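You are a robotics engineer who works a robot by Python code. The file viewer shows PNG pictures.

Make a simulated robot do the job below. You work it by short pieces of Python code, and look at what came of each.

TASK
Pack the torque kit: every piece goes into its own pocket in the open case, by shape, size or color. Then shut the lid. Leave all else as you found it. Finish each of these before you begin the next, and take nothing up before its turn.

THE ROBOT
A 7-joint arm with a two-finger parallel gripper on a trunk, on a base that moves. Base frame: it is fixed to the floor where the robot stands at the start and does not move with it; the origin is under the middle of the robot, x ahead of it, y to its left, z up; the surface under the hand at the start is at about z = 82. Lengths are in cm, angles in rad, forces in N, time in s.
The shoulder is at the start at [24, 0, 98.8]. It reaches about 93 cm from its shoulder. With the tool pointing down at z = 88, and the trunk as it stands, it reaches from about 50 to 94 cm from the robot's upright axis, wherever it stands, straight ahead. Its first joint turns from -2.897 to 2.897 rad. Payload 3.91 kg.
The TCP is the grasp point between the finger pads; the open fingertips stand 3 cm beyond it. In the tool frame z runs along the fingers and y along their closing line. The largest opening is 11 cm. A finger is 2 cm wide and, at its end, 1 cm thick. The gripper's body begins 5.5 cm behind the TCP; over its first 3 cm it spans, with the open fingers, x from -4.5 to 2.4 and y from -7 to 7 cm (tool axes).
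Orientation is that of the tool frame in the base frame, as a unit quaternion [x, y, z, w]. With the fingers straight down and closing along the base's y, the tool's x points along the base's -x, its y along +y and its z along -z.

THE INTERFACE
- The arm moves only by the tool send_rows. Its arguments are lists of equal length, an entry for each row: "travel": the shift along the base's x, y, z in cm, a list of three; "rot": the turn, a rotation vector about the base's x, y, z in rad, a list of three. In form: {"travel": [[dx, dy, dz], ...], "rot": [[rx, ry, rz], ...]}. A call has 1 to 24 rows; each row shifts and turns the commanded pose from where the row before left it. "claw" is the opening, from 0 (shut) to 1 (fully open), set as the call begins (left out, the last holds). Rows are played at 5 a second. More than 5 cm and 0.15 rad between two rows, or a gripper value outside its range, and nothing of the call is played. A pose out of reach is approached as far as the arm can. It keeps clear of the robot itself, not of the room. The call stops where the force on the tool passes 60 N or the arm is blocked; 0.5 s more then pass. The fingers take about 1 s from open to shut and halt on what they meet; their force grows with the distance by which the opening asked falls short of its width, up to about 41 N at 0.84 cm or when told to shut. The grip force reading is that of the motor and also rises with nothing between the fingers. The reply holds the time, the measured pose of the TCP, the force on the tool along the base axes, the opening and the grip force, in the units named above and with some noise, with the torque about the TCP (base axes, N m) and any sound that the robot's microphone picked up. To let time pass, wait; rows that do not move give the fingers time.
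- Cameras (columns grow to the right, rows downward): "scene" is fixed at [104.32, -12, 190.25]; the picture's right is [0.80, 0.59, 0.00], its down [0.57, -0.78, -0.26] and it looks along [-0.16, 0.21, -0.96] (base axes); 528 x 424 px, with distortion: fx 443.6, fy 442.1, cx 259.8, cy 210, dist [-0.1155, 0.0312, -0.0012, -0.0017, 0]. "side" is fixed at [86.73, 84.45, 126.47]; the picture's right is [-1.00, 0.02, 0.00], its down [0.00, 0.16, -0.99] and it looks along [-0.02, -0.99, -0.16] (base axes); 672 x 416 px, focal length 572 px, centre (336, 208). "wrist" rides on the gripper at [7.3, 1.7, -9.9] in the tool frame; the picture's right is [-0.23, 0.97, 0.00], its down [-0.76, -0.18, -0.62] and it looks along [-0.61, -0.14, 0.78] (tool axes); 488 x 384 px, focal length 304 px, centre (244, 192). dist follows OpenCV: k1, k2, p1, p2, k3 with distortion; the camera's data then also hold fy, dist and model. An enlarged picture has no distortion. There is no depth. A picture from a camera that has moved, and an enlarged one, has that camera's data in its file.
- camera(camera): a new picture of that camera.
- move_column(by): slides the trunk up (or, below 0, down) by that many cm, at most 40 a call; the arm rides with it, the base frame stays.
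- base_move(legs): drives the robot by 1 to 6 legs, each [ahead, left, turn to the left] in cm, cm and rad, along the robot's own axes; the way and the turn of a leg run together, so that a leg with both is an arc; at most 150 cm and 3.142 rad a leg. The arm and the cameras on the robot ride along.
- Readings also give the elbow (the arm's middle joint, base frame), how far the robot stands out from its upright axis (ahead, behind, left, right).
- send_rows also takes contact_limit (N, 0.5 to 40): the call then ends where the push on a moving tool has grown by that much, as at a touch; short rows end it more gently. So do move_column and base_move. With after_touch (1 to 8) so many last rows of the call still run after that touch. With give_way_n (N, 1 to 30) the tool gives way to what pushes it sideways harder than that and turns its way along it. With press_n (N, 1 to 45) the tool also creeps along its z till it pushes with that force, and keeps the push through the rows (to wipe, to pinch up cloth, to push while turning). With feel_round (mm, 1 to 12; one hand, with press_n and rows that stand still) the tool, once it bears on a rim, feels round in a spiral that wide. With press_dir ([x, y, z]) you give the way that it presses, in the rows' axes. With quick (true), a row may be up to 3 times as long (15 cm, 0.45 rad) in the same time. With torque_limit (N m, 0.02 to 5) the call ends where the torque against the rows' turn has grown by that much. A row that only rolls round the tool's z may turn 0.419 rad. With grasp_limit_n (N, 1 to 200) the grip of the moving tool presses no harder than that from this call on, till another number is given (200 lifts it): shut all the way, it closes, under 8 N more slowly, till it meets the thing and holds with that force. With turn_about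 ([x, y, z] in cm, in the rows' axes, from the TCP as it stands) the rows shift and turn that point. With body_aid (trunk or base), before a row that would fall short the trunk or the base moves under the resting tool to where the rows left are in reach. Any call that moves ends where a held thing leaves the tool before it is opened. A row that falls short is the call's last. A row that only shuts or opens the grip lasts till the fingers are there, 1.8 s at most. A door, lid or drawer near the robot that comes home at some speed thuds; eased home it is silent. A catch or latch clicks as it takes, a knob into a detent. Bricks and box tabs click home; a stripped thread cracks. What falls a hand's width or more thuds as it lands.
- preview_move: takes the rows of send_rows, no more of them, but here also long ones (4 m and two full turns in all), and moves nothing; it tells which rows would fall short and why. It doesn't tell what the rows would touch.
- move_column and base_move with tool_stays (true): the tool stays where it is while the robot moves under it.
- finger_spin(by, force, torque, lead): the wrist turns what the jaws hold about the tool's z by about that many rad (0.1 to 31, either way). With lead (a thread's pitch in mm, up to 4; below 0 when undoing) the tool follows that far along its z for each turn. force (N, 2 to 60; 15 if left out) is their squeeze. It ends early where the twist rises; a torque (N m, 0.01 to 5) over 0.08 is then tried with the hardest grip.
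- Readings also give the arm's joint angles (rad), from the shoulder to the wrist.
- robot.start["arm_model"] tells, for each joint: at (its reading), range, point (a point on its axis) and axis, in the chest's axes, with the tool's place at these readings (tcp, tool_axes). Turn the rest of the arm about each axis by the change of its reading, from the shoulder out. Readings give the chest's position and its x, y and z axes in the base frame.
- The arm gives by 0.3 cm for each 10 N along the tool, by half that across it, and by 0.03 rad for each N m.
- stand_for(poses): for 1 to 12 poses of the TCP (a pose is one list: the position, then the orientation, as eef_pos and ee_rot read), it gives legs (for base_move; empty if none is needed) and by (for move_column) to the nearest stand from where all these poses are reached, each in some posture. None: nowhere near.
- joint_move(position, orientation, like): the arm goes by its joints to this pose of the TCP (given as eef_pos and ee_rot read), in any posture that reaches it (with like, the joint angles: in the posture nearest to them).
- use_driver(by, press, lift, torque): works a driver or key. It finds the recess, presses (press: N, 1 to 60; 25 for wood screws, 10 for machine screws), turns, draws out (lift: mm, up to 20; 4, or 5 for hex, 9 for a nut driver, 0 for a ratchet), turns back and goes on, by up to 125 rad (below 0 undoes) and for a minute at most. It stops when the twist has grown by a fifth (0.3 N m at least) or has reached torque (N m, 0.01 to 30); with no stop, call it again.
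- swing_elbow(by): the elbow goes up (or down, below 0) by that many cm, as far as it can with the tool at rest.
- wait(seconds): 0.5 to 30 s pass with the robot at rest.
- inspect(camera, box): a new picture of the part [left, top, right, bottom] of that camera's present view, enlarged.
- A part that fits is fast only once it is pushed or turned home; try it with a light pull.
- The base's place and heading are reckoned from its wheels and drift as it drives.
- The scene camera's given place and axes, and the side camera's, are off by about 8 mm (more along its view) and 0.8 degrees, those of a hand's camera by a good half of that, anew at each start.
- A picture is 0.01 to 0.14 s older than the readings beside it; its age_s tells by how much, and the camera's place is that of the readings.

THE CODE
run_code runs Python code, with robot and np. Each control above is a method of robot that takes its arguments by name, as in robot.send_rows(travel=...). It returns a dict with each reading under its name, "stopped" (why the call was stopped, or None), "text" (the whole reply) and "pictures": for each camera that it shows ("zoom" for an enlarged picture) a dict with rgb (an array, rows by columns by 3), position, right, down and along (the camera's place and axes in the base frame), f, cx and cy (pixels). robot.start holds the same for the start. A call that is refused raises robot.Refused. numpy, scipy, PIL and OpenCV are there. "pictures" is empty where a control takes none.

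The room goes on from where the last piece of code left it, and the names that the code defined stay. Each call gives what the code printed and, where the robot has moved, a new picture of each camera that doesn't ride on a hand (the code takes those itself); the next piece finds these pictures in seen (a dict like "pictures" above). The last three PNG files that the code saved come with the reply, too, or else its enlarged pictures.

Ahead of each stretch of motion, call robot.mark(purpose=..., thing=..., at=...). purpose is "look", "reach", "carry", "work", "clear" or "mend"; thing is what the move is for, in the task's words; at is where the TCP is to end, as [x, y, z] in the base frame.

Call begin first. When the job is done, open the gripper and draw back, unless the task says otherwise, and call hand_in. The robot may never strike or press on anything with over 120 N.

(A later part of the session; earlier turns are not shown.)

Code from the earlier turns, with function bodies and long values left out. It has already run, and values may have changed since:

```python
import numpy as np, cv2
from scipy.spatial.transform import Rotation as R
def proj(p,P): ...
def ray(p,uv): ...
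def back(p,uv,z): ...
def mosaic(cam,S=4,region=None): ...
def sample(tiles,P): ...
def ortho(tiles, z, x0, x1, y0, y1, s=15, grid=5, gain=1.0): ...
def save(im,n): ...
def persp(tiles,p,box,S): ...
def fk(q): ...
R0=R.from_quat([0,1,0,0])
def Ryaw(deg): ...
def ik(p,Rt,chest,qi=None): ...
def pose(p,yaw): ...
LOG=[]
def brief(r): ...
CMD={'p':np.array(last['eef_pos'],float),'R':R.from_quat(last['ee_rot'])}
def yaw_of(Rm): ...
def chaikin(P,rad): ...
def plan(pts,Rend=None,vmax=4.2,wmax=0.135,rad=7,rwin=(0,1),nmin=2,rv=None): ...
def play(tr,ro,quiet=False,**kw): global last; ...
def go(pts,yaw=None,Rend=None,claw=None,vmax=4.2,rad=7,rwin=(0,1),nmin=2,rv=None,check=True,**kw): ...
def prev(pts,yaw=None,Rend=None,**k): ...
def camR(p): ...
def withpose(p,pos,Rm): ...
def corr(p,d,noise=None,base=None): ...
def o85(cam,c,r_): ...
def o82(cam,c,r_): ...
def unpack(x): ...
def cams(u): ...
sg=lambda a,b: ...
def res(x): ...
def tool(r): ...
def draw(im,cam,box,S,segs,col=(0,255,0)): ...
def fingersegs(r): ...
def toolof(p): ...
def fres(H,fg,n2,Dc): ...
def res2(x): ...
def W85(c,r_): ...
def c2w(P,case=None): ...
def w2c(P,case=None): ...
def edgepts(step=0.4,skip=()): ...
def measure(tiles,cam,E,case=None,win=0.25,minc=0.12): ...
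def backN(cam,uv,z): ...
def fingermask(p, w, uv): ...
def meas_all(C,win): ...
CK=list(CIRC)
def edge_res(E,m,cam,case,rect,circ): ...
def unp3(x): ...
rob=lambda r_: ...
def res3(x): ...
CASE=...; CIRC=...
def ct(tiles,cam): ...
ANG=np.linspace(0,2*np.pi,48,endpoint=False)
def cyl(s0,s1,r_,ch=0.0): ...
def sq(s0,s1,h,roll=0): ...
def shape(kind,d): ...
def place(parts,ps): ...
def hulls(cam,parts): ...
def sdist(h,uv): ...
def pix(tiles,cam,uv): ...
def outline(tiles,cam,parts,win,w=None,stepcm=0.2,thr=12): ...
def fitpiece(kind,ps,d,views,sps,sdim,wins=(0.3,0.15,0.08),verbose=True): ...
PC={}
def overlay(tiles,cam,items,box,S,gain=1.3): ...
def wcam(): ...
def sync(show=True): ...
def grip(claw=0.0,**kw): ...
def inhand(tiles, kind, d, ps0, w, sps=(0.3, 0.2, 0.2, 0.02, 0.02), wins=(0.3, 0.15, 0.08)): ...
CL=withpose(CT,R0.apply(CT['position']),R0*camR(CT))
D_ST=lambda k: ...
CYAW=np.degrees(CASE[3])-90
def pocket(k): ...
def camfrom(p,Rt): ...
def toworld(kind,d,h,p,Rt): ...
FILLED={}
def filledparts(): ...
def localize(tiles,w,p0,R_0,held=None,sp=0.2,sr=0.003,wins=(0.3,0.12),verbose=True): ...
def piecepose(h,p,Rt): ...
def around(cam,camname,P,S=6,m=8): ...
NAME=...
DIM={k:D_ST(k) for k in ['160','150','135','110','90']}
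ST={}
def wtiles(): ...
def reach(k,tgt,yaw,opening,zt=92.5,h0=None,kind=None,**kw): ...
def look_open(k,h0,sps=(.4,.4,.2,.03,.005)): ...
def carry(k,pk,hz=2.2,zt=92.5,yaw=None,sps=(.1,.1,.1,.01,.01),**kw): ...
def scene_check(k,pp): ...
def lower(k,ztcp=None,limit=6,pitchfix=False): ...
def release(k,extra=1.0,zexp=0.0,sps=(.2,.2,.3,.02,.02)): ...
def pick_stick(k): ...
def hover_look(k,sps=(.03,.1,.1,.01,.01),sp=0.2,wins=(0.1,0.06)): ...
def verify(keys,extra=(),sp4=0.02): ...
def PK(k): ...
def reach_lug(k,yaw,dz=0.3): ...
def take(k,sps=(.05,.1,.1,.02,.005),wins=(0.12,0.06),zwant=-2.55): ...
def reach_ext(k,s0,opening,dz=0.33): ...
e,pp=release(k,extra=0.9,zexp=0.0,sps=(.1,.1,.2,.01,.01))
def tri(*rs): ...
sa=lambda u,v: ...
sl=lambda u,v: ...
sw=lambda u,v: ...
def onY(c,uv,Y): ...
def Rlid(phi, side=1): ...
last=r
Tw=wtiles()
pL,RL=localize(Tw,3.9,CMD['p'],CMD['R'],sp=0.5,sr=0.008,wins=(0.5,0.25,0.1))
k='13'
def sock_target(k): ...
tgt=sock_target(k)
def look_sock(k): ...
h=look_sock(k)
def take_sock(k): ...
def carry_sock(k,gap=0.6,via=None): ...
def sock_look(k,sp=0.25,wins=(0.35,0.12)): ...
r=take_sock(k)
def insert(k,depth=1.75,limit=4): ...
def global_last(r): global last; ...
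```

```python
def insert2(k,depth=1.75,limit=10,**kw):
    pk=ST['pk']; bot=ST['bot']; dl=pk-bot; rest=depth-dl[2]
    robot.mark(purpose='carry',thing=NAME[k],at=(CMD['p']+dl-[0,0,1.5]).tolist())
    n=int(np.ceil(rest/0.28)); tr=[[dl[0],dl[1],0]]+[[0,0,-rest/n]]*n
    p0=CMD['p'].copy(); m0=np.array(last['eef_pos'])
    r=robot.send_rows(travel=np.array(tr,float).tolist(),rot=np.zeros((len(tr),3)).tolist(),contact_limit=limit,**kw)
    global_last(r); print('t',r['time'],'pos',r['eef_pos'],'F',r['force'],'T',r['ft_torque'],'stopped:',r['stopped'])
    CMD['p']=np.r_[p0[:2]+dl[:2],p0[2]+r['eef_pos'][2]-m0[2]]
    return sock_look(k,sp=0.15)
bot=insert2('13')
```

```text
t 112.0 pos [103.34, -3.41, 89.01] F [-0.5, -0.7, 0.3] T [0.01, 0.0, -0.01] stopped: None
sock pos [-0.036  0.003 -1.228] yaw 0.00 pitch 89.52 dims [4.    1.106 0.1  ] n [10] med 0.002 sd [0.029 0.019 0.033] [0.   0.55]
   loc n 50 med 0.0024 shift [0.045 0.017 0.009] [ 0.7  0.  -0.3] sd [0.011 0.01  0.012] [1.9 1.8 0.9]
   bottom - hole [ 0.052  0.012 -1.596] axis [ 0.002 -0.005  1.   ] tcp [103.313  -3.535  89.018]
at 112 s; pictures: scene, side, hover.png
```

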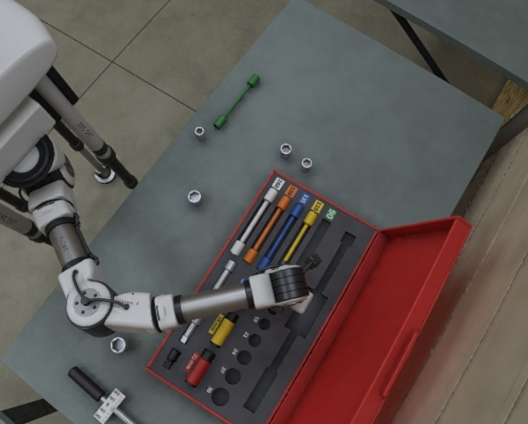

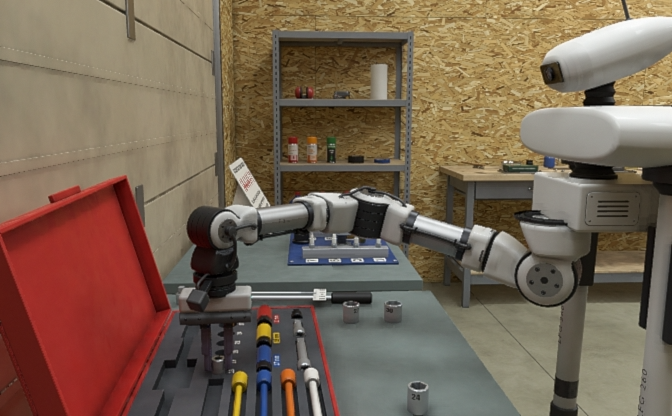

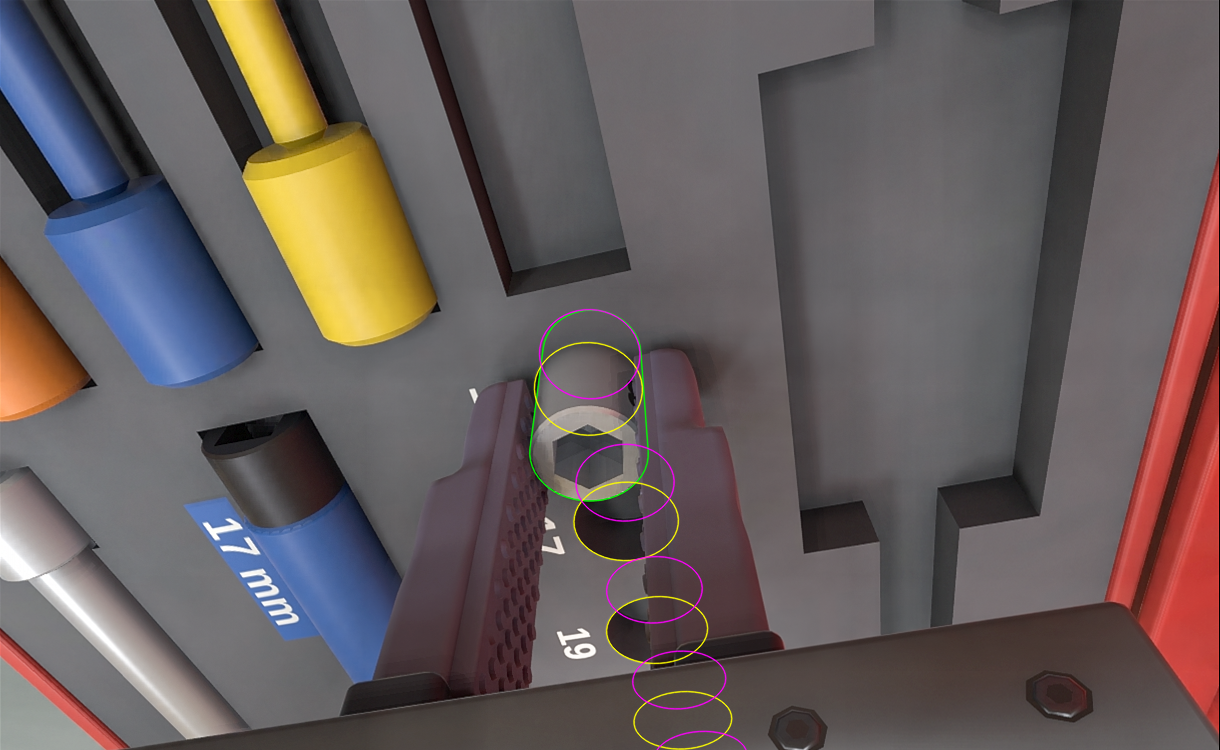

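```python
def release_sock(k):
    pk=ST['pk']; w=2*DIM[k][1]+0.9; robot.mark(purpose='clear',thing=NAME[k],at=CMD['p'].tolist()); r=grip(w/11)
    Tw=wtiles(); pL,RL=localize(Tw,w,CMD['p'],CMD['R'],('sock',DIM[k],ST['h']),sp=0.1); CMD['p']=pL.copy(); CMD['R']=RL
    d=DIM[k].copy(); d[0]=2.3; cam=camfrom(pL,RL)
    ps,_=fitpiece('sock',np.r_[pk+[0,0,2.4],0,np.pi/2],d,[(Tw,cam,w)],[.04,.04,.3,0,0],0,wins=(0.2,0.1,0.06),verbose=False)
    e=w2c(ps[:3])-w2c(pk); print('   SEATED',k,'top',e); FILLED[k]=('sock',ps,d)
    save(overlay(Tw,cam,[('sock',ps,d)],[100,50,400,260],3),'seated.png'); return e
e=release_sock('13'); assert e[2]<2.6
k='90'
kind,ps,d=PC[k]; tgt=np.array([ps[0],ps[1],83.18-0.3+3])
r=reach(k,tgt,np.degrees(ps[3]),3.0,zt=93.5); h=look_open(k,[0,0,-2.6,0,0])
assert not r['stopped'] and abs(h[1])<0.45 and abs(h[0])<0.6 and -2.9<h[2]<-2.25
r=take(k,zwant=-2.6); assert 0.6<r['gripper_width']<1.2
pp=carry(k,pocket(k),zt=93,sps=(.03,.1,.1,.01,.01)); scene_check(k,pp)
```

```text
t 112.8 pos [103.37, -3.6, 88.83] err [ 0.06 -0.06 -0.19] [0.002 0.001 0.004] yaw -84.5 F [-0.5, 0.3, 0.6] T [0.0, -0.03, -0.01] w 3.07 gf 0.1
    q [0.503, 1.815, -1.592, 1.356, -1.328, 1.606, -0.806] elbow [77.24, -28.38, 107.37] chest [34.93, -14.88, 98.72] ['mean force: [-0.02, 0.07, 1.0]', "joints allow a turn about the tool's z of: [3.84, -2.094]"]
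   loc n 51 med 0.0030 shift [-0.008 -0.003 -0.115] [-0.3 -0.1 -0.1] sd [0.01  0.009 0.012] [1.3 1.7 1. ]
   SEATED 13 top [0.043 0.015 2.413]
t 116.9 pos [62.81, 31.92, 85.84] err [-0.01  0.03 -0.04] [0.001 0.004 0.001] yaw -88.4 F [0.0, -1.2, -1.0] T [0.02, -0.01, 0.02] w 3.07 gf 0.0
    q [-0.291, 1.813, -1.571, 1.785, -1.33, 1.517, 0.475] elbow [77.28, -1.32, 107.33] chest [34.79, -14.98, 98.76] ["joints allow a turn about the tool's z of: [2.618, -3.491]"]
stick pos [ 0.034  0.03  -2.91 ] yaw 0.18 pitch 0.42 dims [19.    1.2   3.4   0.42  0.2 ] n [117] med 0.009 sd [0.016 0.009 0.047] [0.07 0.21]
Traceback (most recent call last):
  File "code45", line 13, in <module>
    assert not r['stopped'] and abs(h[1])<0.45 and abs(h[0])<0.6 and -2.9<h[2]<-2.25
           ^^^^^^^^^^^^^^^^^^^^^^^^^^^^^^^^^^^^^^^^^^^^^^^^^^^^^^^^^^^^^^^^^^^^^^^^^
AssertionError
at 117 s; pictures: scene, side, seated.png, open.png
```

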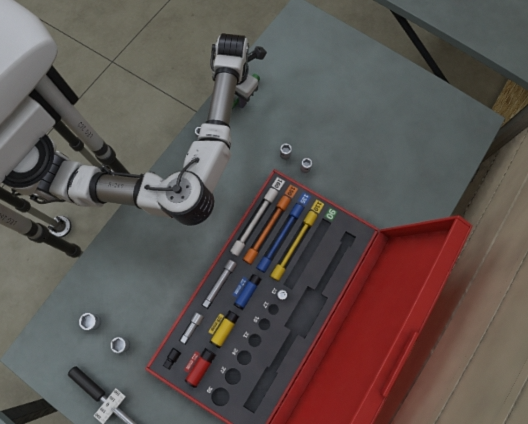

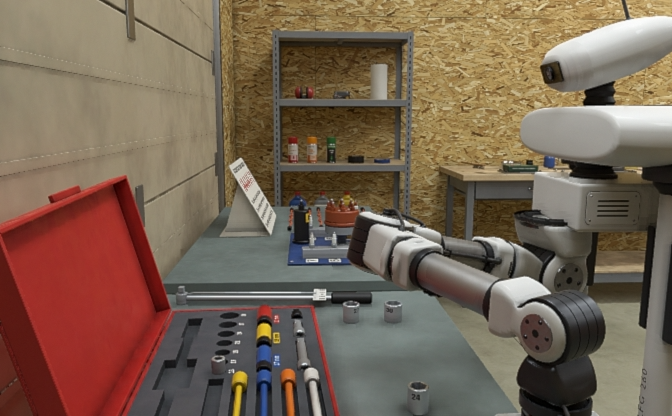

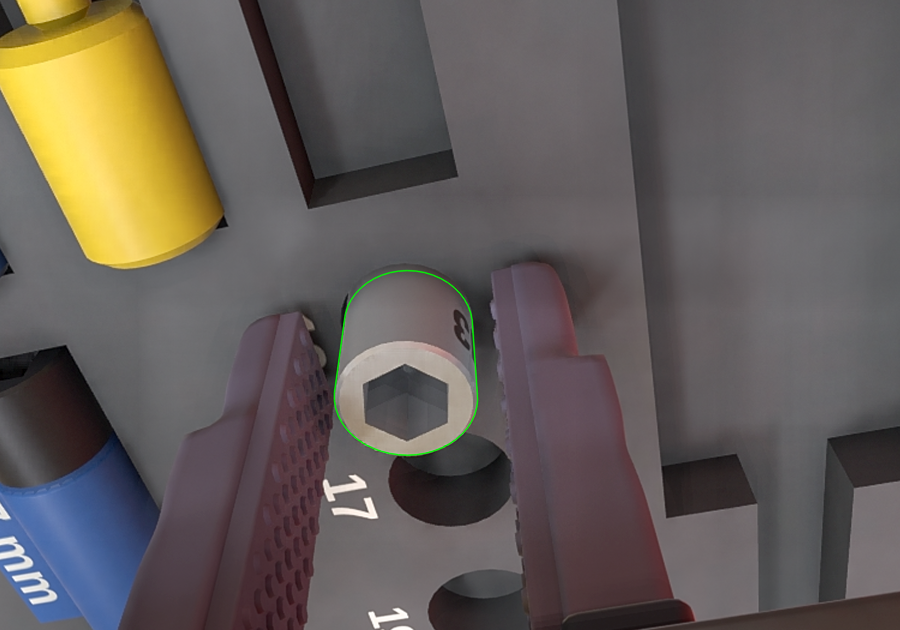

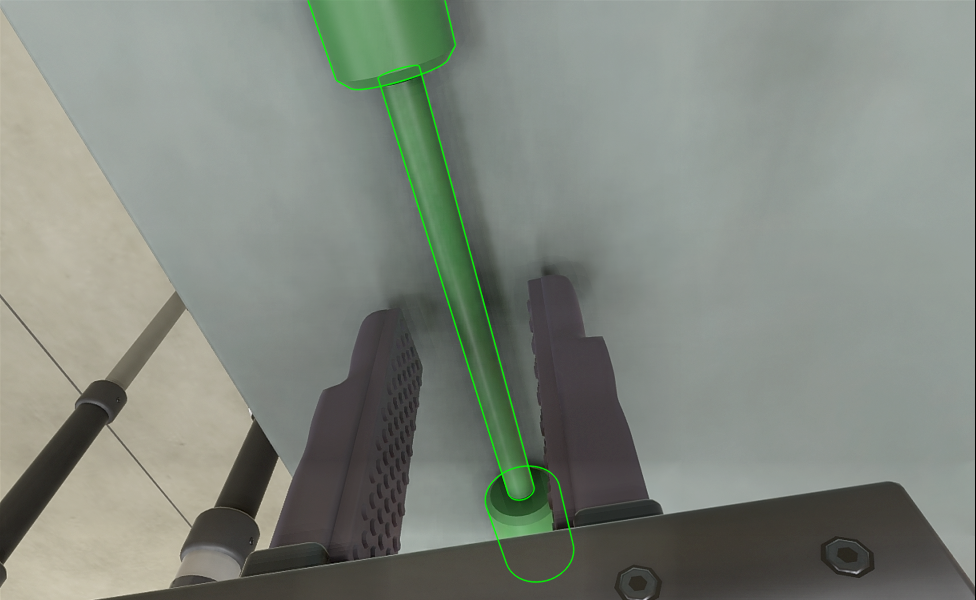

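```python
k='90'; r=take(k,zwant=-2.6); assert 0.6<r['gripper_width']<1.2
pp=carry(k,pocket(k),zt=93,sps=(.03,.1,.1,.01,.01)); scene_check(k,pp)
```

```text
t 117.8 pos [62.87, 32.04, 85.63] err [0.05 0.15 0.06] [0.001 0.004 0.001] yaw -88.4 F [-0.3, 0.9, -0.3] T [-0.01, -0.03, -0.01] w 0.78 gf 40.8
    q [-0.293, 1.808, -1.576, 1.784, -1.335, 1.513, 0.473] elbow [77.39, -1.22, 107.53] chest [34.79, -14.97, 98.76] ['mean force: [0.0, 0.01, 0.12]', "joints allow a turn about the tool's z of: [2.618, -3.491]"]
stick pos [ 0.106 -0.029 -2.641] yaw 0.13 pitch 0.40 dims [19.    1.2   3.4   0.42  0.2 ] n [69] med 0.006 sd [0.014 0.015 0.058] [0.14 0.27]
t 121.6 pos [102.74, 8.72, 90.24] err [0.34 0.13 0.01] [0.003 0.003 0.001] yaw -84.8 F [-0.2, -0.2, -2.6] T [0.0, -0.01, 0.01] w 0.78 gf 40.6
    q [0.227, 1.745, -1.494, 1.196, -1.431, 1.703, -0.67] elbow [80.3, -19.18, 105.54] chest [34.9, -14.84, 98.91] ["joints allow a turn about the tool's z of: [3.665, -2.269]"]
stick pos [ 0.087 -0.026 -2.559] yaw 0.02 pitch 0.16 dims [19.    1.2   3.4   0.42  0.2 ] n [69] med 0.003 sd [0.015 0.015 0.064] [0.15 0.47]
   loc n 116 med 0.0020 shift [ 0.243  0.099 -0.019] [ 2.2  2.2 -1.8] sd [0.007 0.025 0.008] [1.2 0.8 0.7]
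   piece - pocket [0.248 0.102 2.264] yaw err -0.09 pitch 0.02 tcp [102.643   8.689  90.208]
at 122 s; pictures: scene, side, hover.png, scene.png
```

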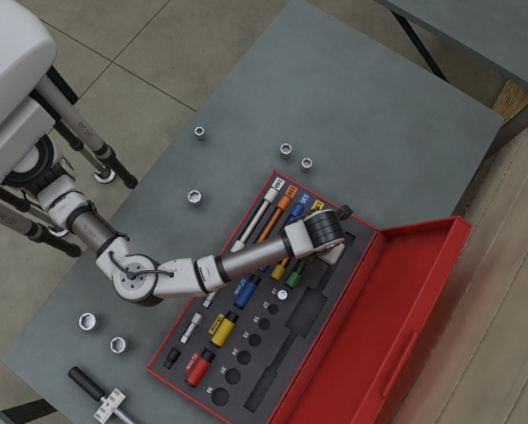

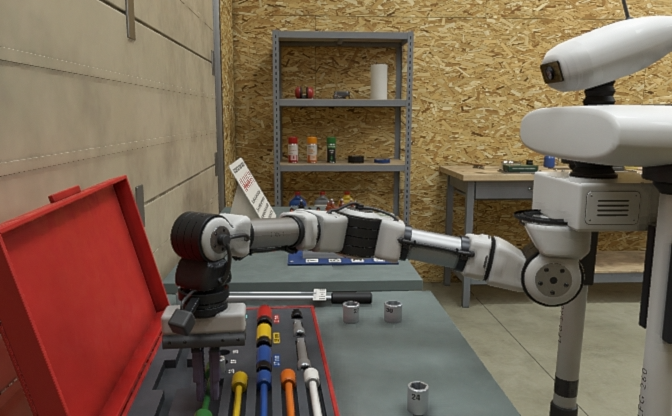

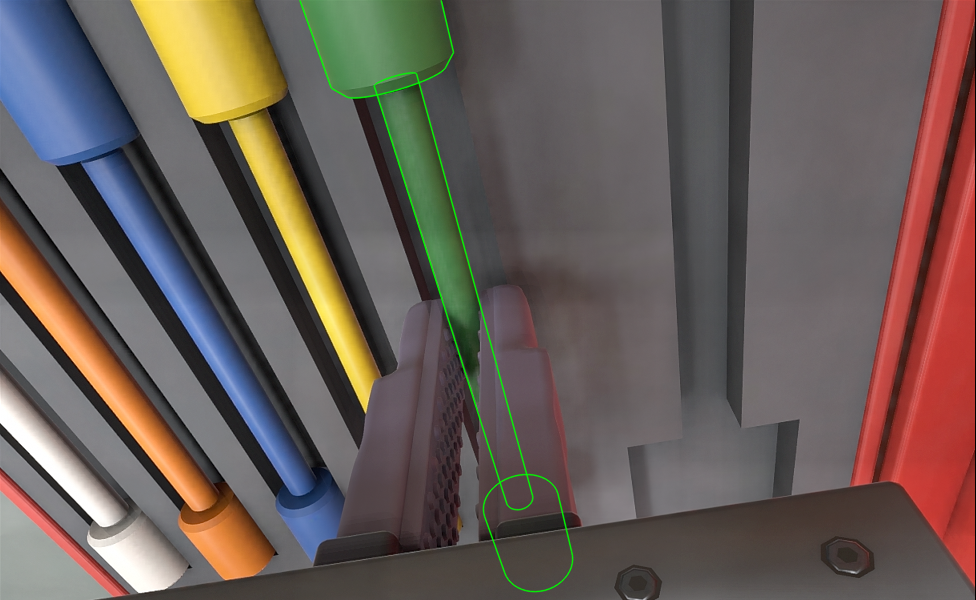

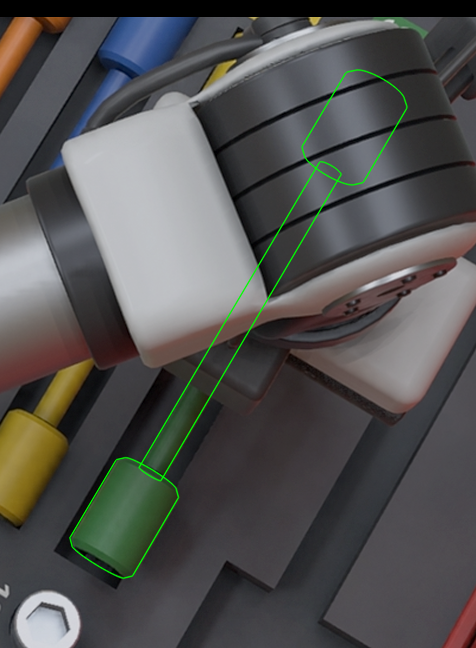

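```python
k='90'; r=lower(k); assert not r['stopped']
e,pp=release(k,sps=(.1,.1,.3,.01,.01)); assert abs(e[2])<0.25 and abs(pp[4])<0.02
def fetch_sock(k):
    r=reach(k,sock_target(k),CYAW,2*DIM[k][1]+1.6,zt=94); h=look_sock(k)
    assert not r['stopped'] and abs(h[1])<0.5 and abs(h[0])<0.45 and -1.55<h[2]<-1.0
    r=take_sock(k); assert abs(r['gripper_width']-2*DIM[k][1]+0.15)<0.2
    return carry_sock(k)
bot=fetch_sock('17')
```

```text
t 122.9 pos [102.31, 8.65, 88.48] err [-0.1   0.08  0.01] [ 0.001 -0.002  0.002] yaw -84.8 F [-0.3, -0.1, -1.7] T [0.03, 0.0, 0.01] w 0.78 gf 41.8
    q [0.243, 1.724, -1.508, 1.234, -1.443, 1.679, -0.653] elbow [80.12, -19.63, 104.54] chest [34.9, -14.84, 98.91] ["joints allow a turn about the tool's z of: [3.665, -2.269]"]
t 123.6 pos [102.32, 8.64, 88.51] err [-0.09  0.07  0.04] [ 0.001 -0.002  0.002] yaw -84.8 F [0.6, 0.2, 0.5] T [-0.02, -0.04, 0.04] w 1.75 gf 0.1
    q [0.243, 1.724, -1.506, 1.232, -1.442, 1.679, -0.653] elbow [80.12, -19.63, 104.54] chest [34.89, -14.84, 98.92] ['mean force: [0.29, 0.1, -1.27]', "joints allow a turn about the tool's z of: [3.665, -2.269]"]
stick pos [ 0.054  0.078 -3.08 ] yaw -0.02 pitch -0.15 dims [19.    1.2   3.4   0.42  0.2 ] n [95] med 0.005 sd [0.019 0.015 0.082] [0.11 0.49]
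   loc n 110 med 0.0019 shift [-0.129  0.009  0.074] [ 0.9 -0.4 -1.9] sd [0.006 0.022 0.008] [1.2 0.8 0.9]
   SEATED 90 [-0.023  0.057  0.074] yaw err -0.15 pitch -0.33 tcp [102.276   8.575  88.54 ]
t 127.3 pos [61.0, 17.82, 87.32] err [-0.33 -0.18  0.07] [-0.001 -0.002  0.005] yaw -84.6 F [-0.4, -1.1, 0.3] T [0.02, 0.01, -0.02] w 4.08 gf 0.2
    q [0.054, 1.824, -1.422, 2.241, -1.281, 1.529, 0.539] elbow [79.75, -13.0, 108.29] chest [34.92, -15.07, 98.82] ["joints allow a turn about the tool's z of: [2.443, -3.491]"]
sock pos [-0.059  0.132 -1.301] yaw 0.00 pitch 89.93 dims [4.    1.227 0.1  ] n [56] med 0.009 sd [0.026 0.008 0.036] [0.   0.16]
t 128.3 pos [61.56, 18.03, 87.3] err [0.1  0.02 0.05] [-0.001 -0.002  0.005] yaw -84.6 F [0.8, -0.3, 0.3] T [0.01, 0.03, -0.01] w 2.29 gf 41.7
    q [0.058, 1.824, -1.422, 2.236, -1.281, 1.531, 0.531] elbow [79.93, -13.29, 108.68] chest [34.91, -15.07, 98.83] ['mean force: [-0.08, 0.13, 0.75]', "joints allow a turn about the tool's z of: [2.618, -3.491]"]
sock pos [-0.083  0.002 -1.31 ] yaw 0.00 pitch 89.90 dims [4.    1.227 0.1  ] n [27] med 0.004 sd [0.036 0.012 0.039] [0.   0.41]
t 132.1 pos [103.57, -7.41, 91.03] err [-0.03 -0.04 -0.27] [-0.001 -0.002  0.005] yaw -84.6 F [0.6, 0.2, -1.2] T [0.04, -0.02, -0.01] w 2.29 gf 41.2
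    q [0.565, 1.742, -1.442, 1.353, -1.431, 1.733, -0.85] elbow [76.8, -30.86, 105.01] chest [34.96, -14.83, 98.66] ["joints allow a turn about the tool's z of: [4.014, -2.094]"]
sock pos [-0.086  0.001 -1.314] yaw 0.00 pitch 89.81 dims [4.    1.227 0.1  ] n [28] med 0.003 sd [0.028 0.011 0.03 ] [0.   0.35]
   loc n 36 med 0.0015 shift [ 0.014 -0.053 -0.169] [-2.   0.1  1. ] sd [0.017 0.016 0.026] [2.7 2.3 0.9]
   bottom - hole [ 0.006 -0.049  0.426] axis [ 0.    -0.001  1.   ] tcp [103.613  -7.426  91.127]
at 132 s; pictures: scene, side, seated.png, open.png, hover.png
```

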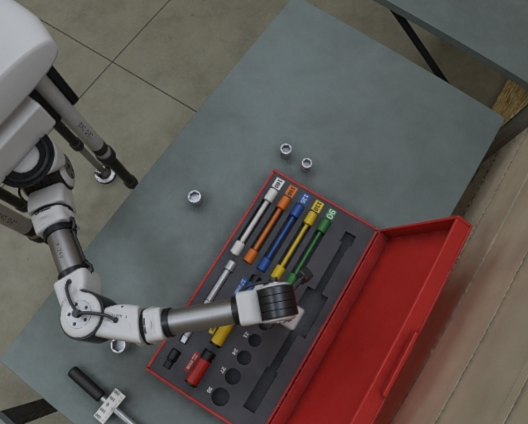

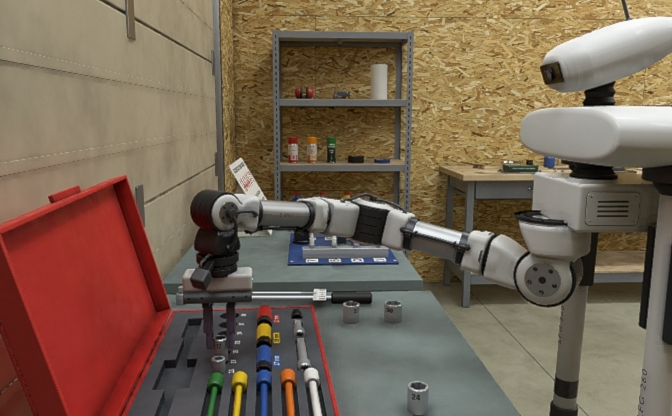

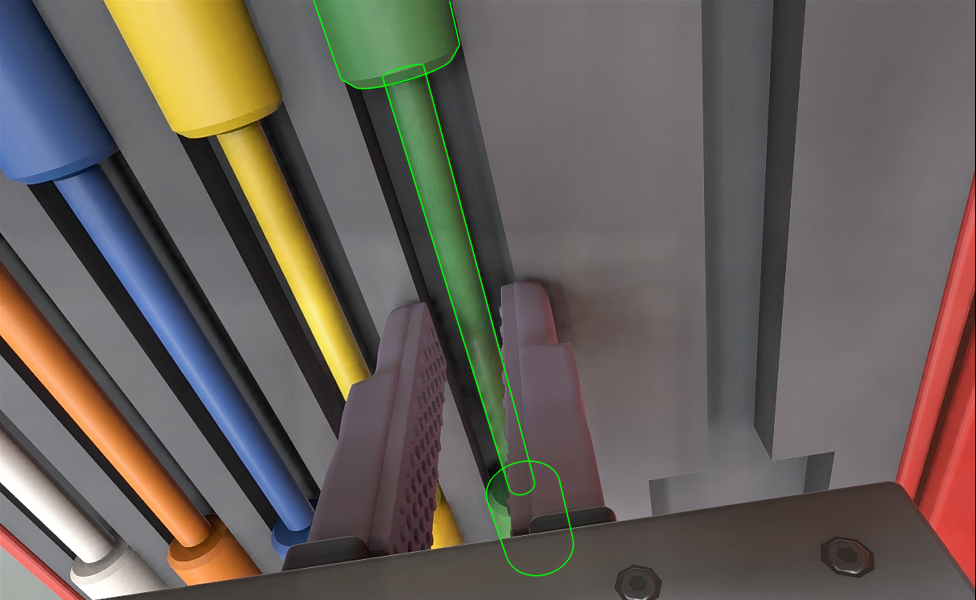

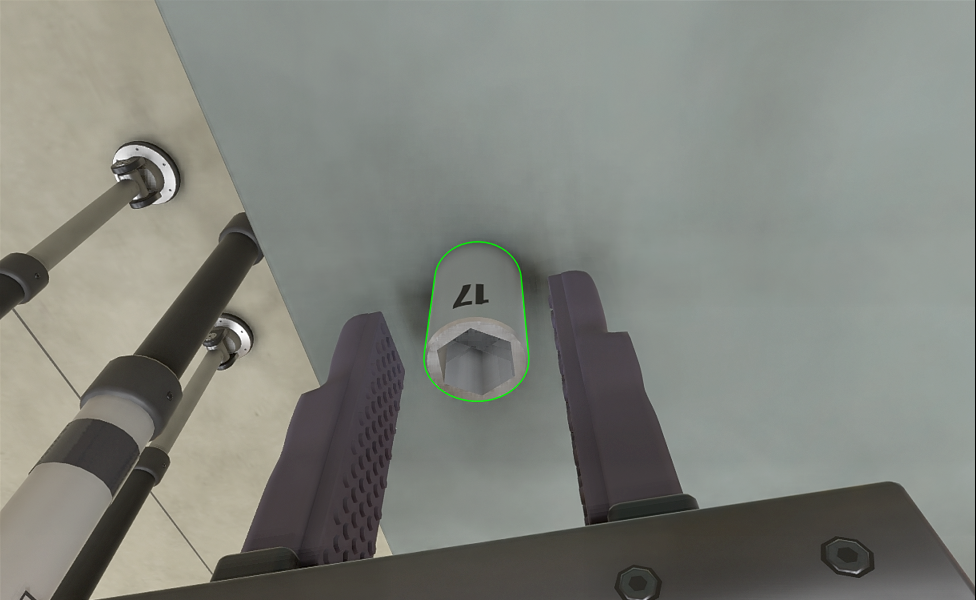

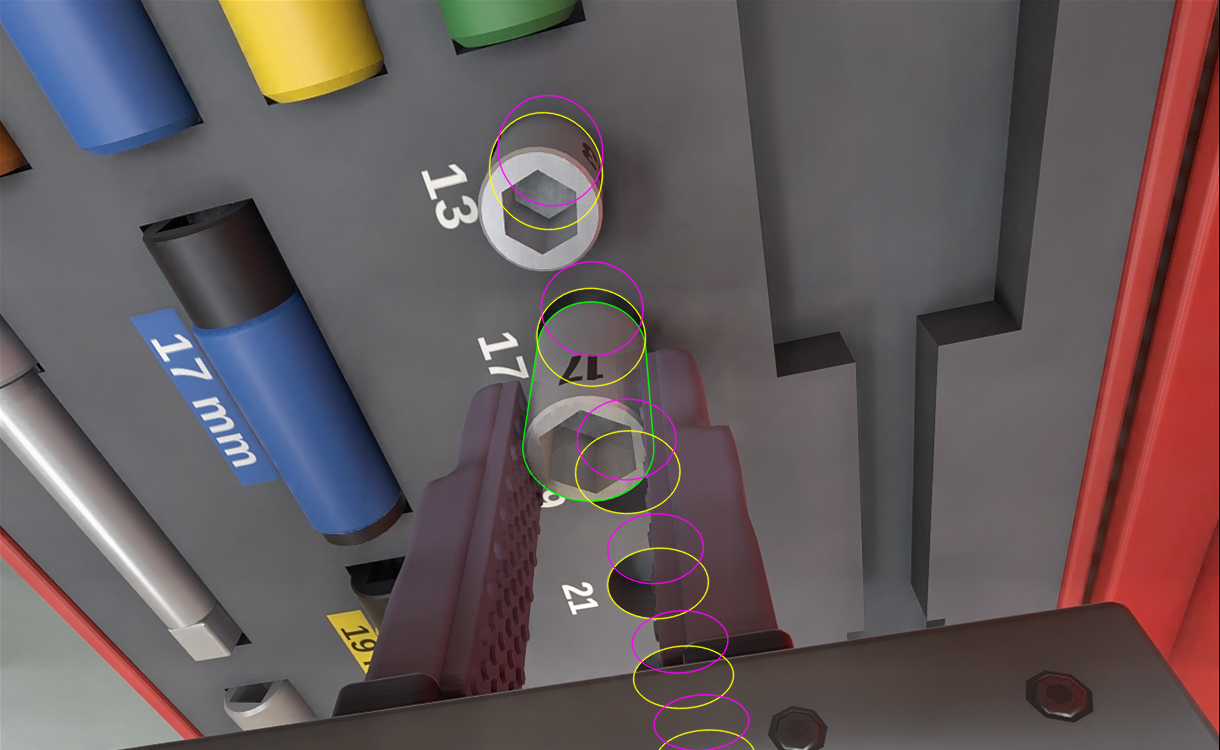

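```python
def insert(k,depth=1.62,limit=12):
    pk=ST['pk']; bot=ST['bot']; dl=pk-bot; assert np.linalg.norm(dl[:2])<0.6
    gap=-dl[2]; robot.mark(purpose='carry',thing=NAME[k],at=(CMD['p']+dl-[0,0,depth]).tolist())
    g1=max(0,gap-0.35); tr=[[dl[0],dl[1],-g1],[0,0,-(gap-g1)*0.7],[0,0,-(gap-g1)*0.3-0.12],[0,0,-0.25],[0,0,-0.35],[0,0,-0.4],[0,0,-0.35],[0,0,-(depth-1.47)]]
    p0=CMD['p'].copy(); m0=np.array(last['eef_pos'])
    r=robot.send_rows(travel=np.array(tr,float).tolist(),rot=np.zeros((len(tr),3)).tolist(),contact_limit=limit)
    global_last(r); print('t',r['time'],'pos',r['eef_pos'],'F',r['force'],'T',r['ft_torque'],'stopped:',r['stopped'])
    CMD['p']=np.r_[p0[:2]+dl[:2],p0[2]+r['eef_pos'][2]-m0[2]]
    bot=sock_look(k,sp=0.15); return bot[2]-CASE[2]
z=insert('17'); assert z<-1.3
e=release_sock('17'); assert e[2]<2.6
bot=fetch_sock('19')
```

```text
t 134.1 pos [103.43, -7.3, 89.27] F [1.8, 2.4, 0.3] T [0.09, -0.07, -0.01] stopped: None
sock pos [-0.081  0.011 -1.326] yaw 0.00 pitch 90.05 dims [4.    1.227 0.1  ] n [15] med 0.008 sd [0.028 0.018 0.031] [0.   0.43]
   loc n 25 med 0.0016 shift [-0.074  0.004 -0.074] [ 0.7 -3.7  0.3] sd [0.014 0.019 0.025] [3.2 2.2 1.1]
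   bottom - hole [-0.043 -0.008 -1.419] axis [-0.004  0.002  1.   ] tcp [103.528  -7.373  89.292]
t 134.8 pos [103.43, -7.51, 89.34] err [-0.1  -0.14  0.05] [-0.002  0.004  0.006] yaw -84.5 F [1.4, 0.6, 0.8] T [0.03, -0.03, -0.01] w 3.4 gf 0.1
    q [0.576, 1.719, -1.461, 1.379, -1.447, 1.709, -0.841] elbow [76.62, -31.2, 104.4] chest [34.95, -14.83, 98.66] ['mean force: [1.34, 0.44, 0.09]', "joints allow a turn about the tool's z of: [3.84, -2.094]"]
   loc n 26 med 0.0023 shift [-0.092 -0.086 -0.04 ] [-1.8  2.4 -0.1] sd [0.013 0.02  0.026] [2.4 2.5 1. ]
   SEATED 17 top [-0.046 -0.019  2.406]
t 138.0 pos [88.89, 27.4, 87.19] err [ 0.02  0.12 -0.06] [-0.003  0.003  0.007] yaw -84.5 F [-0.1, -0.3, 0.3] T [0.01, 0.01, -0.01] w 4.3 gf 0.0
    q [-0.105, 1.745, -1.562, 1.295, -1.405, 1.63, -0.255] elbow [79.61, -7.42, 105.11] chest [34.95, -14.83, 98.66] ["joints allow a turn about the tool's z of: [3.316, -2.618]"]
sock pos [ 0.168 -0.079 -1.305] yaw 0.00 pitch 89.99 dims [4.    1.347 0.1  ] n [60] med 0.013 sd [0.028 0.009 0.036] [0.   0.17]
t 139.0 pos [88.92, 27.37, 87.21] err [ 0.05  0.09 -0.04] [-0.003  0.003  0.007] yaw -84.5 F [0.0, -0.2, -0.4] T [0.04, 0.03, 0.0] w 2.49 gf 40.9
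    q [-0.103, 1.745, -1.562, 1.295, -1.405, 1.63, -0.255] elbow [79.61, -7.42, 105.11] chest [34.95, -14.83, 98.66] ['mean force: [-0.04, -0.02, 0.08]', "joints allow a turn about the tool's z of: [3.316, -2.618]"]
sock pos [ 0.109 -0.021 -1.227] yaw 0.00 pitch 89.19 dims [4.    1.347 0.1  ] n [29] med 0.013 sd [0.037 0.012 0.038] [0.   0.44]
t 142.5 pos [103.94, -11.15, 91.37] err [-0.02  0.06  0.16] [ 0.002 -0.001  0.005] yaw -84.6 F [0.3, 0.6, -0.7] T [0.0, 0.03, -0.02] w 2.49 gf 41.5
    q [0.635, 1.77, -1.477, 1.354, -1.395, 1.705, -0.92] elbow [75.43, -32.84, 106.43] chest [34.95, -14.95, 98.9] ["joints allow a turn about the tool's z of: [4.014, -2.094]"]
sock pos [ 0.103 -0.02  -1.195] yaw 0.00 pitch 88.54 dims [4.    1.347 0.1  ] n [28] med 0.005 sd [0.028 0.011 0.029] [0.   0.37]
   loc n 44 med 0.0016 shift [-0.03   0.009  0.037] [-1.2  0.5  1.5] sd [0.02  0.012 0.021] [2.2 2.5 0.9]
   bottom - hole [-0.031  0.113  0.671] axis [ 0.003 -0.024  1.   ] tcp [103.934 -11.199  91.25 ]
at 143 s; pictures: scene, side, seated.png, open.png, hover.png
```

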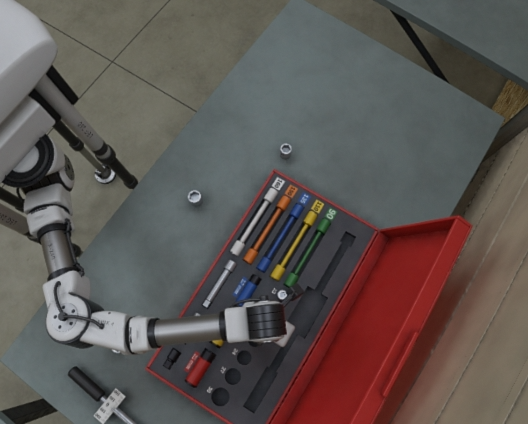

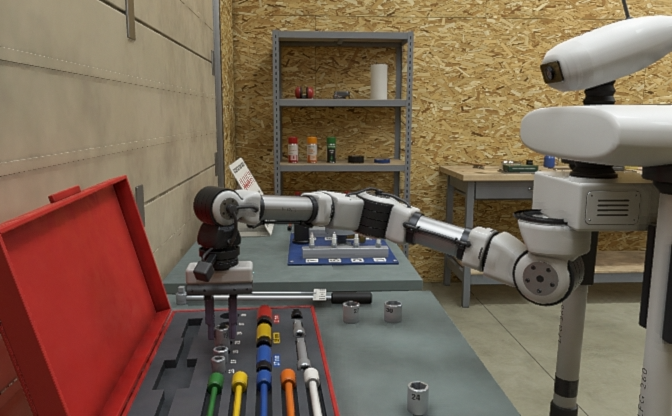

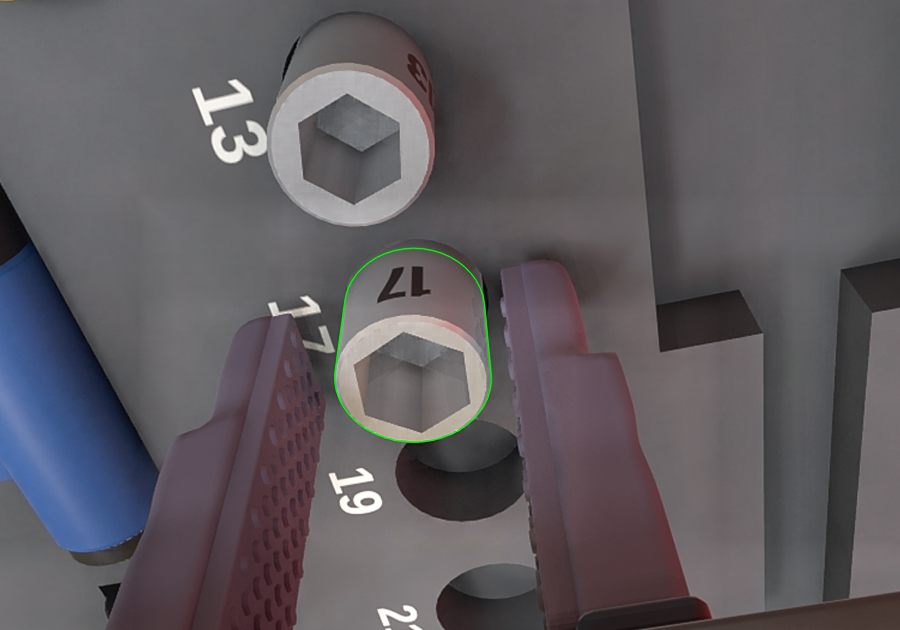

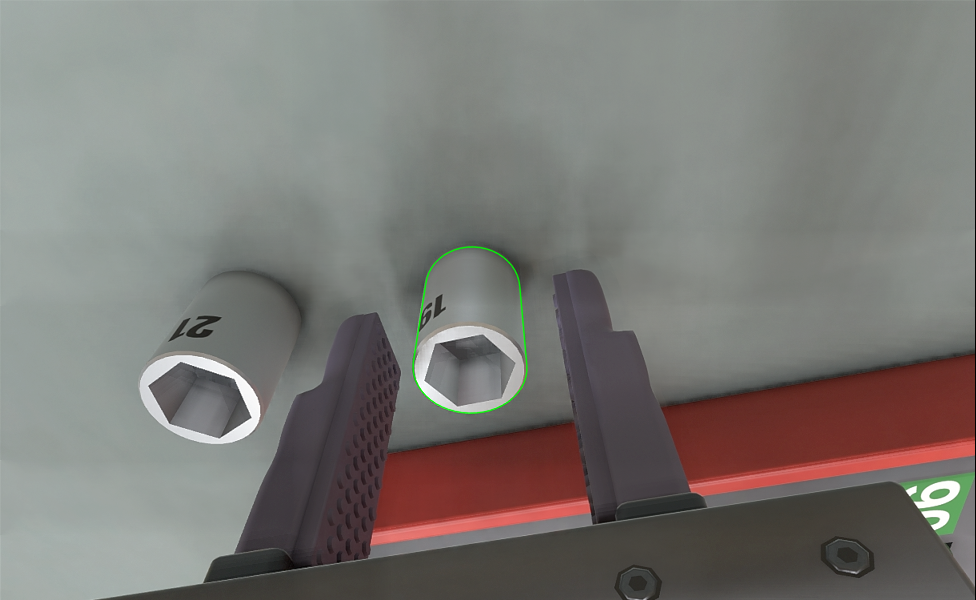

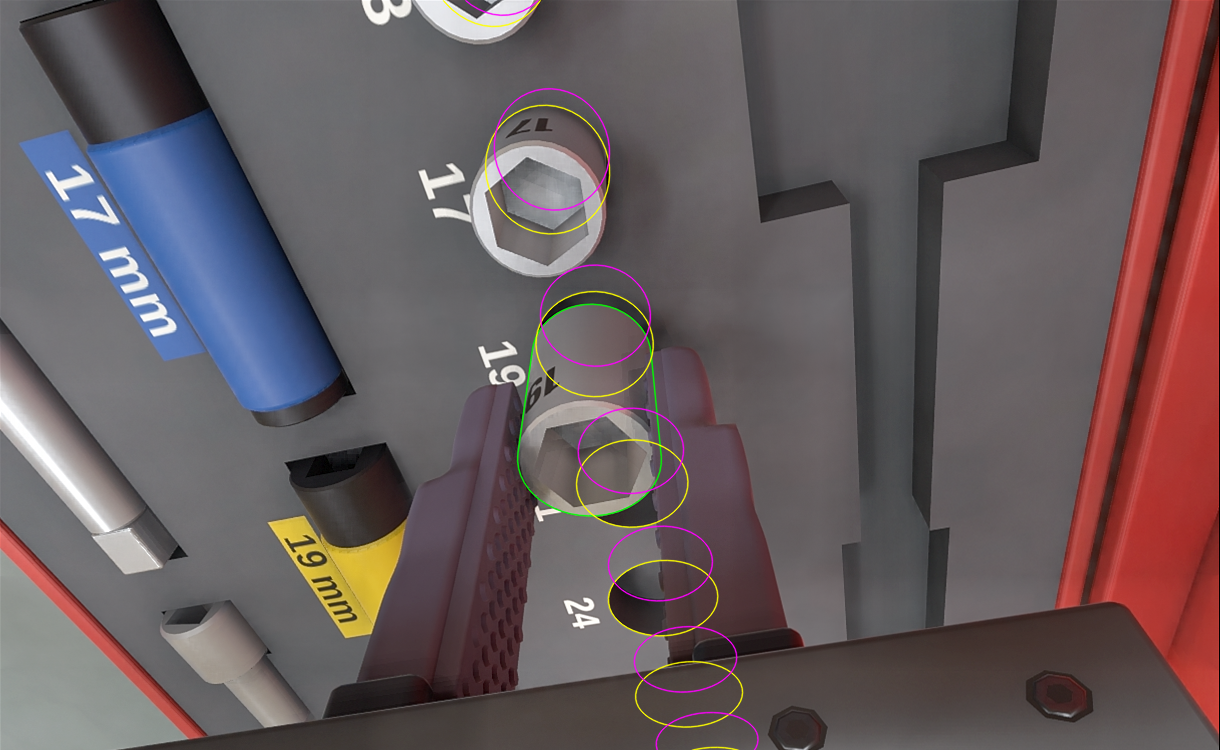

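```python
k='19'; Tw=mosaic('wrist',5,[180,100,300,230])
ha=inhand(Tw,'sock',DIM[k],[0.168,0,-1.305,0,np.pi/2],2.49,sps=(.05,.03,.03,0,0.002),wins=(0.1,0.05))
hb=inhand(Tw,'sock',DIM[k],ST['h'],2.49,sps=(.1,.03,.1,0,0.03),wins=(0.1,0.05))
box=[190,110,285,220]
a=overlay(Tw,CL,[('sock',ha,DIM[k])],box,8,gain=1.5); b=overlay(Tw,CL,[('sock',hb,DIM[k])],box,8,gain=1.5)
save(np.concatenate([a,b],1),'a.png')
```

```text
sock pos [ 0.076 -0.029 -1.313] yaw 0.00 pitch 89.97 dims [4.    1.347 0.1  ] n [19] med 0.004 sd [0.017 0.011 0.029] [0.   0.11]
sock pos [ 0.112 -0.013 -1.179] yaw 0.00 pitch 88.33 dims [4.    1.347 0.1  ] n [28] med 0.003 sd [0.062 0.013 0.058] [0.   0.72]
at 143 s; pictures: a.png
```

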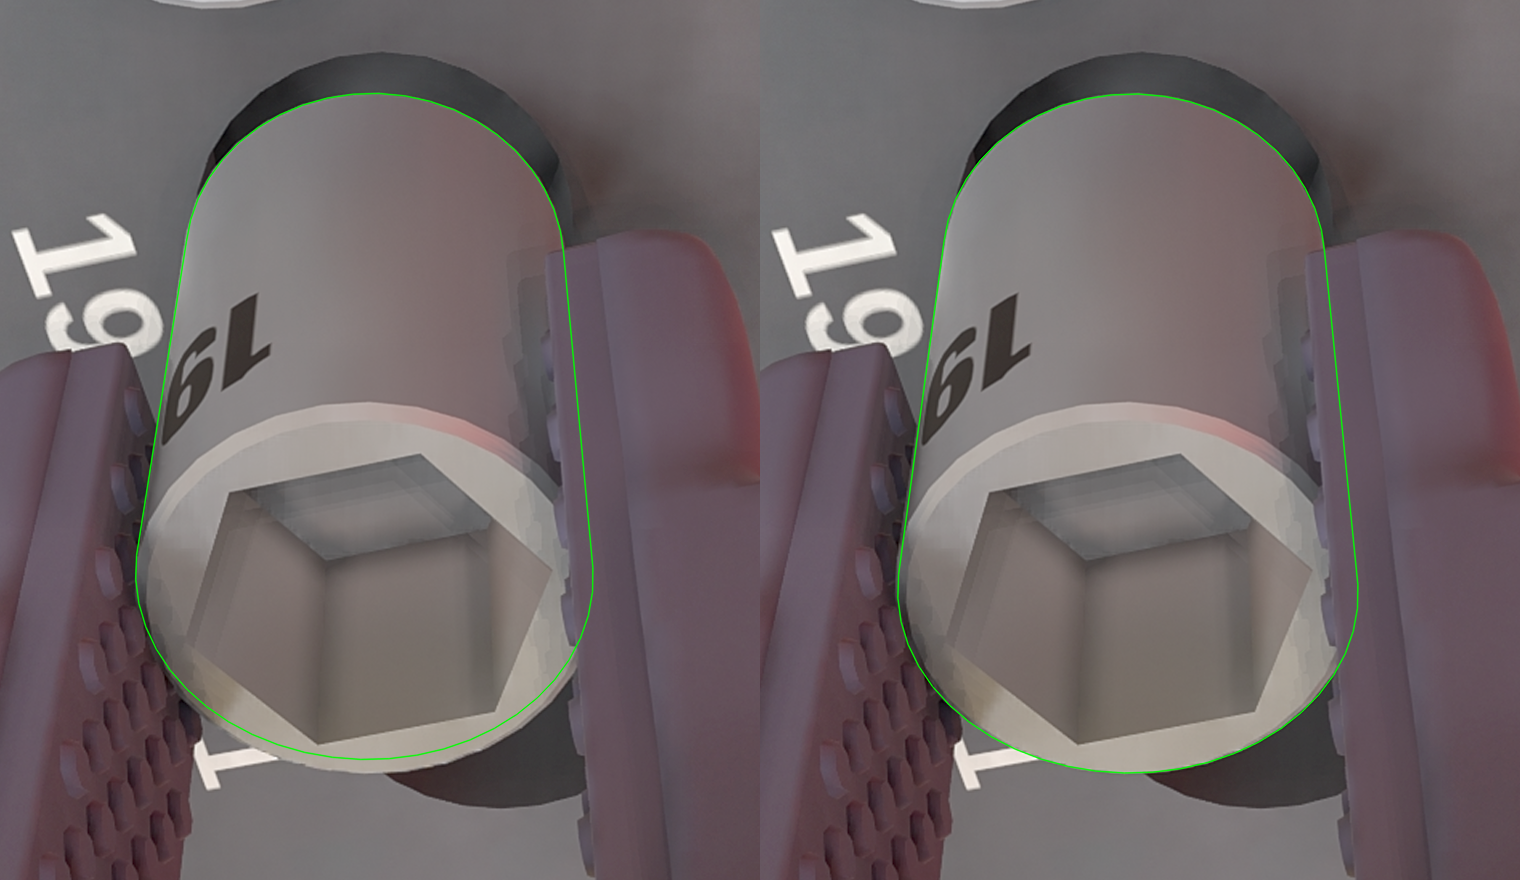

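```python
def insert(k,depth=1.62,limit=12):
    pk=ST['pk']; bot=ST['bot']; w=np.cross(ST['ax'],[0,0,1.0]); w=w*0.9 if np.linalg.norm(w)>0.012 else w*0
    Rw=R.from_rotvec(w); bot=CMD['p']+Rw.apply(bot-CMD['p'])
    dl=pk-bot; assert np.linalg.norm(dl[:2])<0.6
    gap=-dl[2]; robot.mark(purpose='carry',thing=NAME[k],at=(CMD['p']+dl-[0,0,depth]).tolist())
    g1=max(0,gap-0.35); tr=[[dl[0],dl[1],-g1],[0,0,-(gap-g1)*0.7],[0,0,-(gap-g1)*0.3-0.12],[0,0,-0.25],[0,0,-0.35],[0,0,-0.4],[0,0,-0.35],[0,0,-(depth-1.47)]]
    ro=np.zeros((len(tr),3)); ro[0]=w
    p0=CMD['p'].copy(); m0=np.array(last['eef_pos'])
    r=robot.send_rows(travel=np.array(tr,float).tolist(),rot=ro.tolist(),contact_limit=limit)
    global_last(r); print('t',r['time'],'pos',r['eef_pos'],'F',r['force'],'T',r['ft_torque'],'stopped:',r['stopped'])
    CMD['p']=np.r_[p0[:2]+dl[:2],p0[2]+r['eef_pos'][2]-m0[2]]; CMD['R']=Rw*CMD['R']
    bot=sock_look(k,sp=0.15); return bot[2]-CASE[2]
z=insert('19'); assert z<-1.3
e=release_sock('19'); assert e[2]<2.6
bot=fetch_sock('21')
```

```text
t 144.4 pos [103.86, -11.02, 88.96] F [-0.8, -2.8, -0.3] T [-0.05, 0.05, -0.03] stopped: None
sock pos [ 0.11  -0.022 -1.201] yaw 0.00 pitch 88.79 dims [4.    1.347 0.1  ] n [16] med 0.007 sd [0.029 0.017 0.031] [0.   0.46]
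   loc n 33 med 0.0021 shift [ 0.004 -0.     0.123] [ 2.  -0.6 -0.3] sd [0.014 0.013 0.02 ] [2.6 2.5 1.2]
   bottom - hole [ 0.006 -0.016 -1.621] axis [-0.001 -0.     1.   ] tcp [103.966 -11.197  88.963]
t 145.2 pos [104.15, -11.18, 88.97] err [0.18 0.02 0.01] [-0.     0.003  0.004] yaw -84.6 F [0.2, 0.0, 0.2] T [-0.02, 0.0, 0.04] w 3.62 gf 0.1
    q [0.628, 1.747, -1.51, 1.368, -1.424, 1.681, -0.909] elbow [75.68, -32.55, 105.32] chest [34.95, -14.95, 98.9] ['mean force: [-1.48, -1.47, 0.05]', "joints allow a turn about the tool's z of: [4.014, -2.094]"]
   loc n 31 med 0.0020 shift [ 0.098  0.107 -0.002] [-0.3  0.6  0.5] sd [0.012 0.014 0.018] [2.  1.9 1.2]
   SEATED 19 top [0.024 0.026 2.434]
t 148.9 pos [82.29, 27.57, 87.07] err [-0.04  0.26 -0.18] [-0.002  0.001  0.003] yaw -84.7 F [-0.9, -0.3, -0.6] T [-0.03, -0.03, -0.01] w 4.48 gf 0.0
    q [-0.073, 1.803, -1.595, 1.517, -1.337, 1.56, -0.072] elbow [79.74, -8.3, 107.16] chest [34.94, -14.96, 98.9] ["joints allow a turn about the tool's z of: [3.142, -2.967]"]
sock pos [ 0.252  0.023 -1.315] yaw 0.00 pitch 90.03 dims [4.    1.467 0.1  ] n [52] med 0.012 sd [0.027 0.009 0.046] [0.   0.17]
t 149.9 pos [82.27, 27.55, 87.05] err [-0.06  0.24 -0.2 ] [0.    0.    0.003] yaw -84.7 F [0.4, 0.4, -0.2] T [-0.02, -0.03, 0.03] w 2.8 gf 40.9
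    q [-0.073, 1.803, -1.595, 1.518, -1.337, 1.56, -0.072] elbow [79.74, -8.3, 107.16] chest [34.94, -14.96, 98.9] ['mean force: [-0.33, -0.05, -0.13]', "joints allow a turn about the tool's z of: [3.142, -2.967]"]
sock pos [ 0.259 -0.043 -1.323] yaw 0.00 pitch 90.37 dims [4.    1.467 0.1  ] n [23] med 0.010 sd [0.038 0.012 0.041] [0.   0.48]
t 153.7 pos [104.48, -15.34, 91.23] err [ 0.13 -0.02 -0.08] [-0.002  0.001  0.003] yaw -84.7 F [0.1, -0.9, -1.8] T [0.01, -0.03, -0.01] w 2.8 gf 41.2
    q [0.695, 1.768, -1.475, 1.333, -1.4, 1.71, -0.997] elbow [74.37, -34.3, 106.31] chest [34.96, -14.96, 98.9] ["joints allow a turn about the tool's z of: [4.014, -1.92]"]
sock pos [ 0.255 -0.055 -1.33 ] yaw 0.00 pitch 90.47 dims [4.    1.467 0.1  ] n [26] med 0.007 sd [0.029 0.011 0.032] [0.   0.41]
   loc n 42 med 0.0023 shift [ 0.069 -0.04   0.031] [-1.6 -0.2 -0.9] sd [0.016 0.013 0.026] [2.3 1.7 0.9]
   bottom - hole [ 0.054 -0.084  0.624] axis [-0.001  0.01   1.   ] tcp [104.424 -15.364  91.34 ]
at 154 s; pictures: scene, side, seated.png, open.png, hover.png
```

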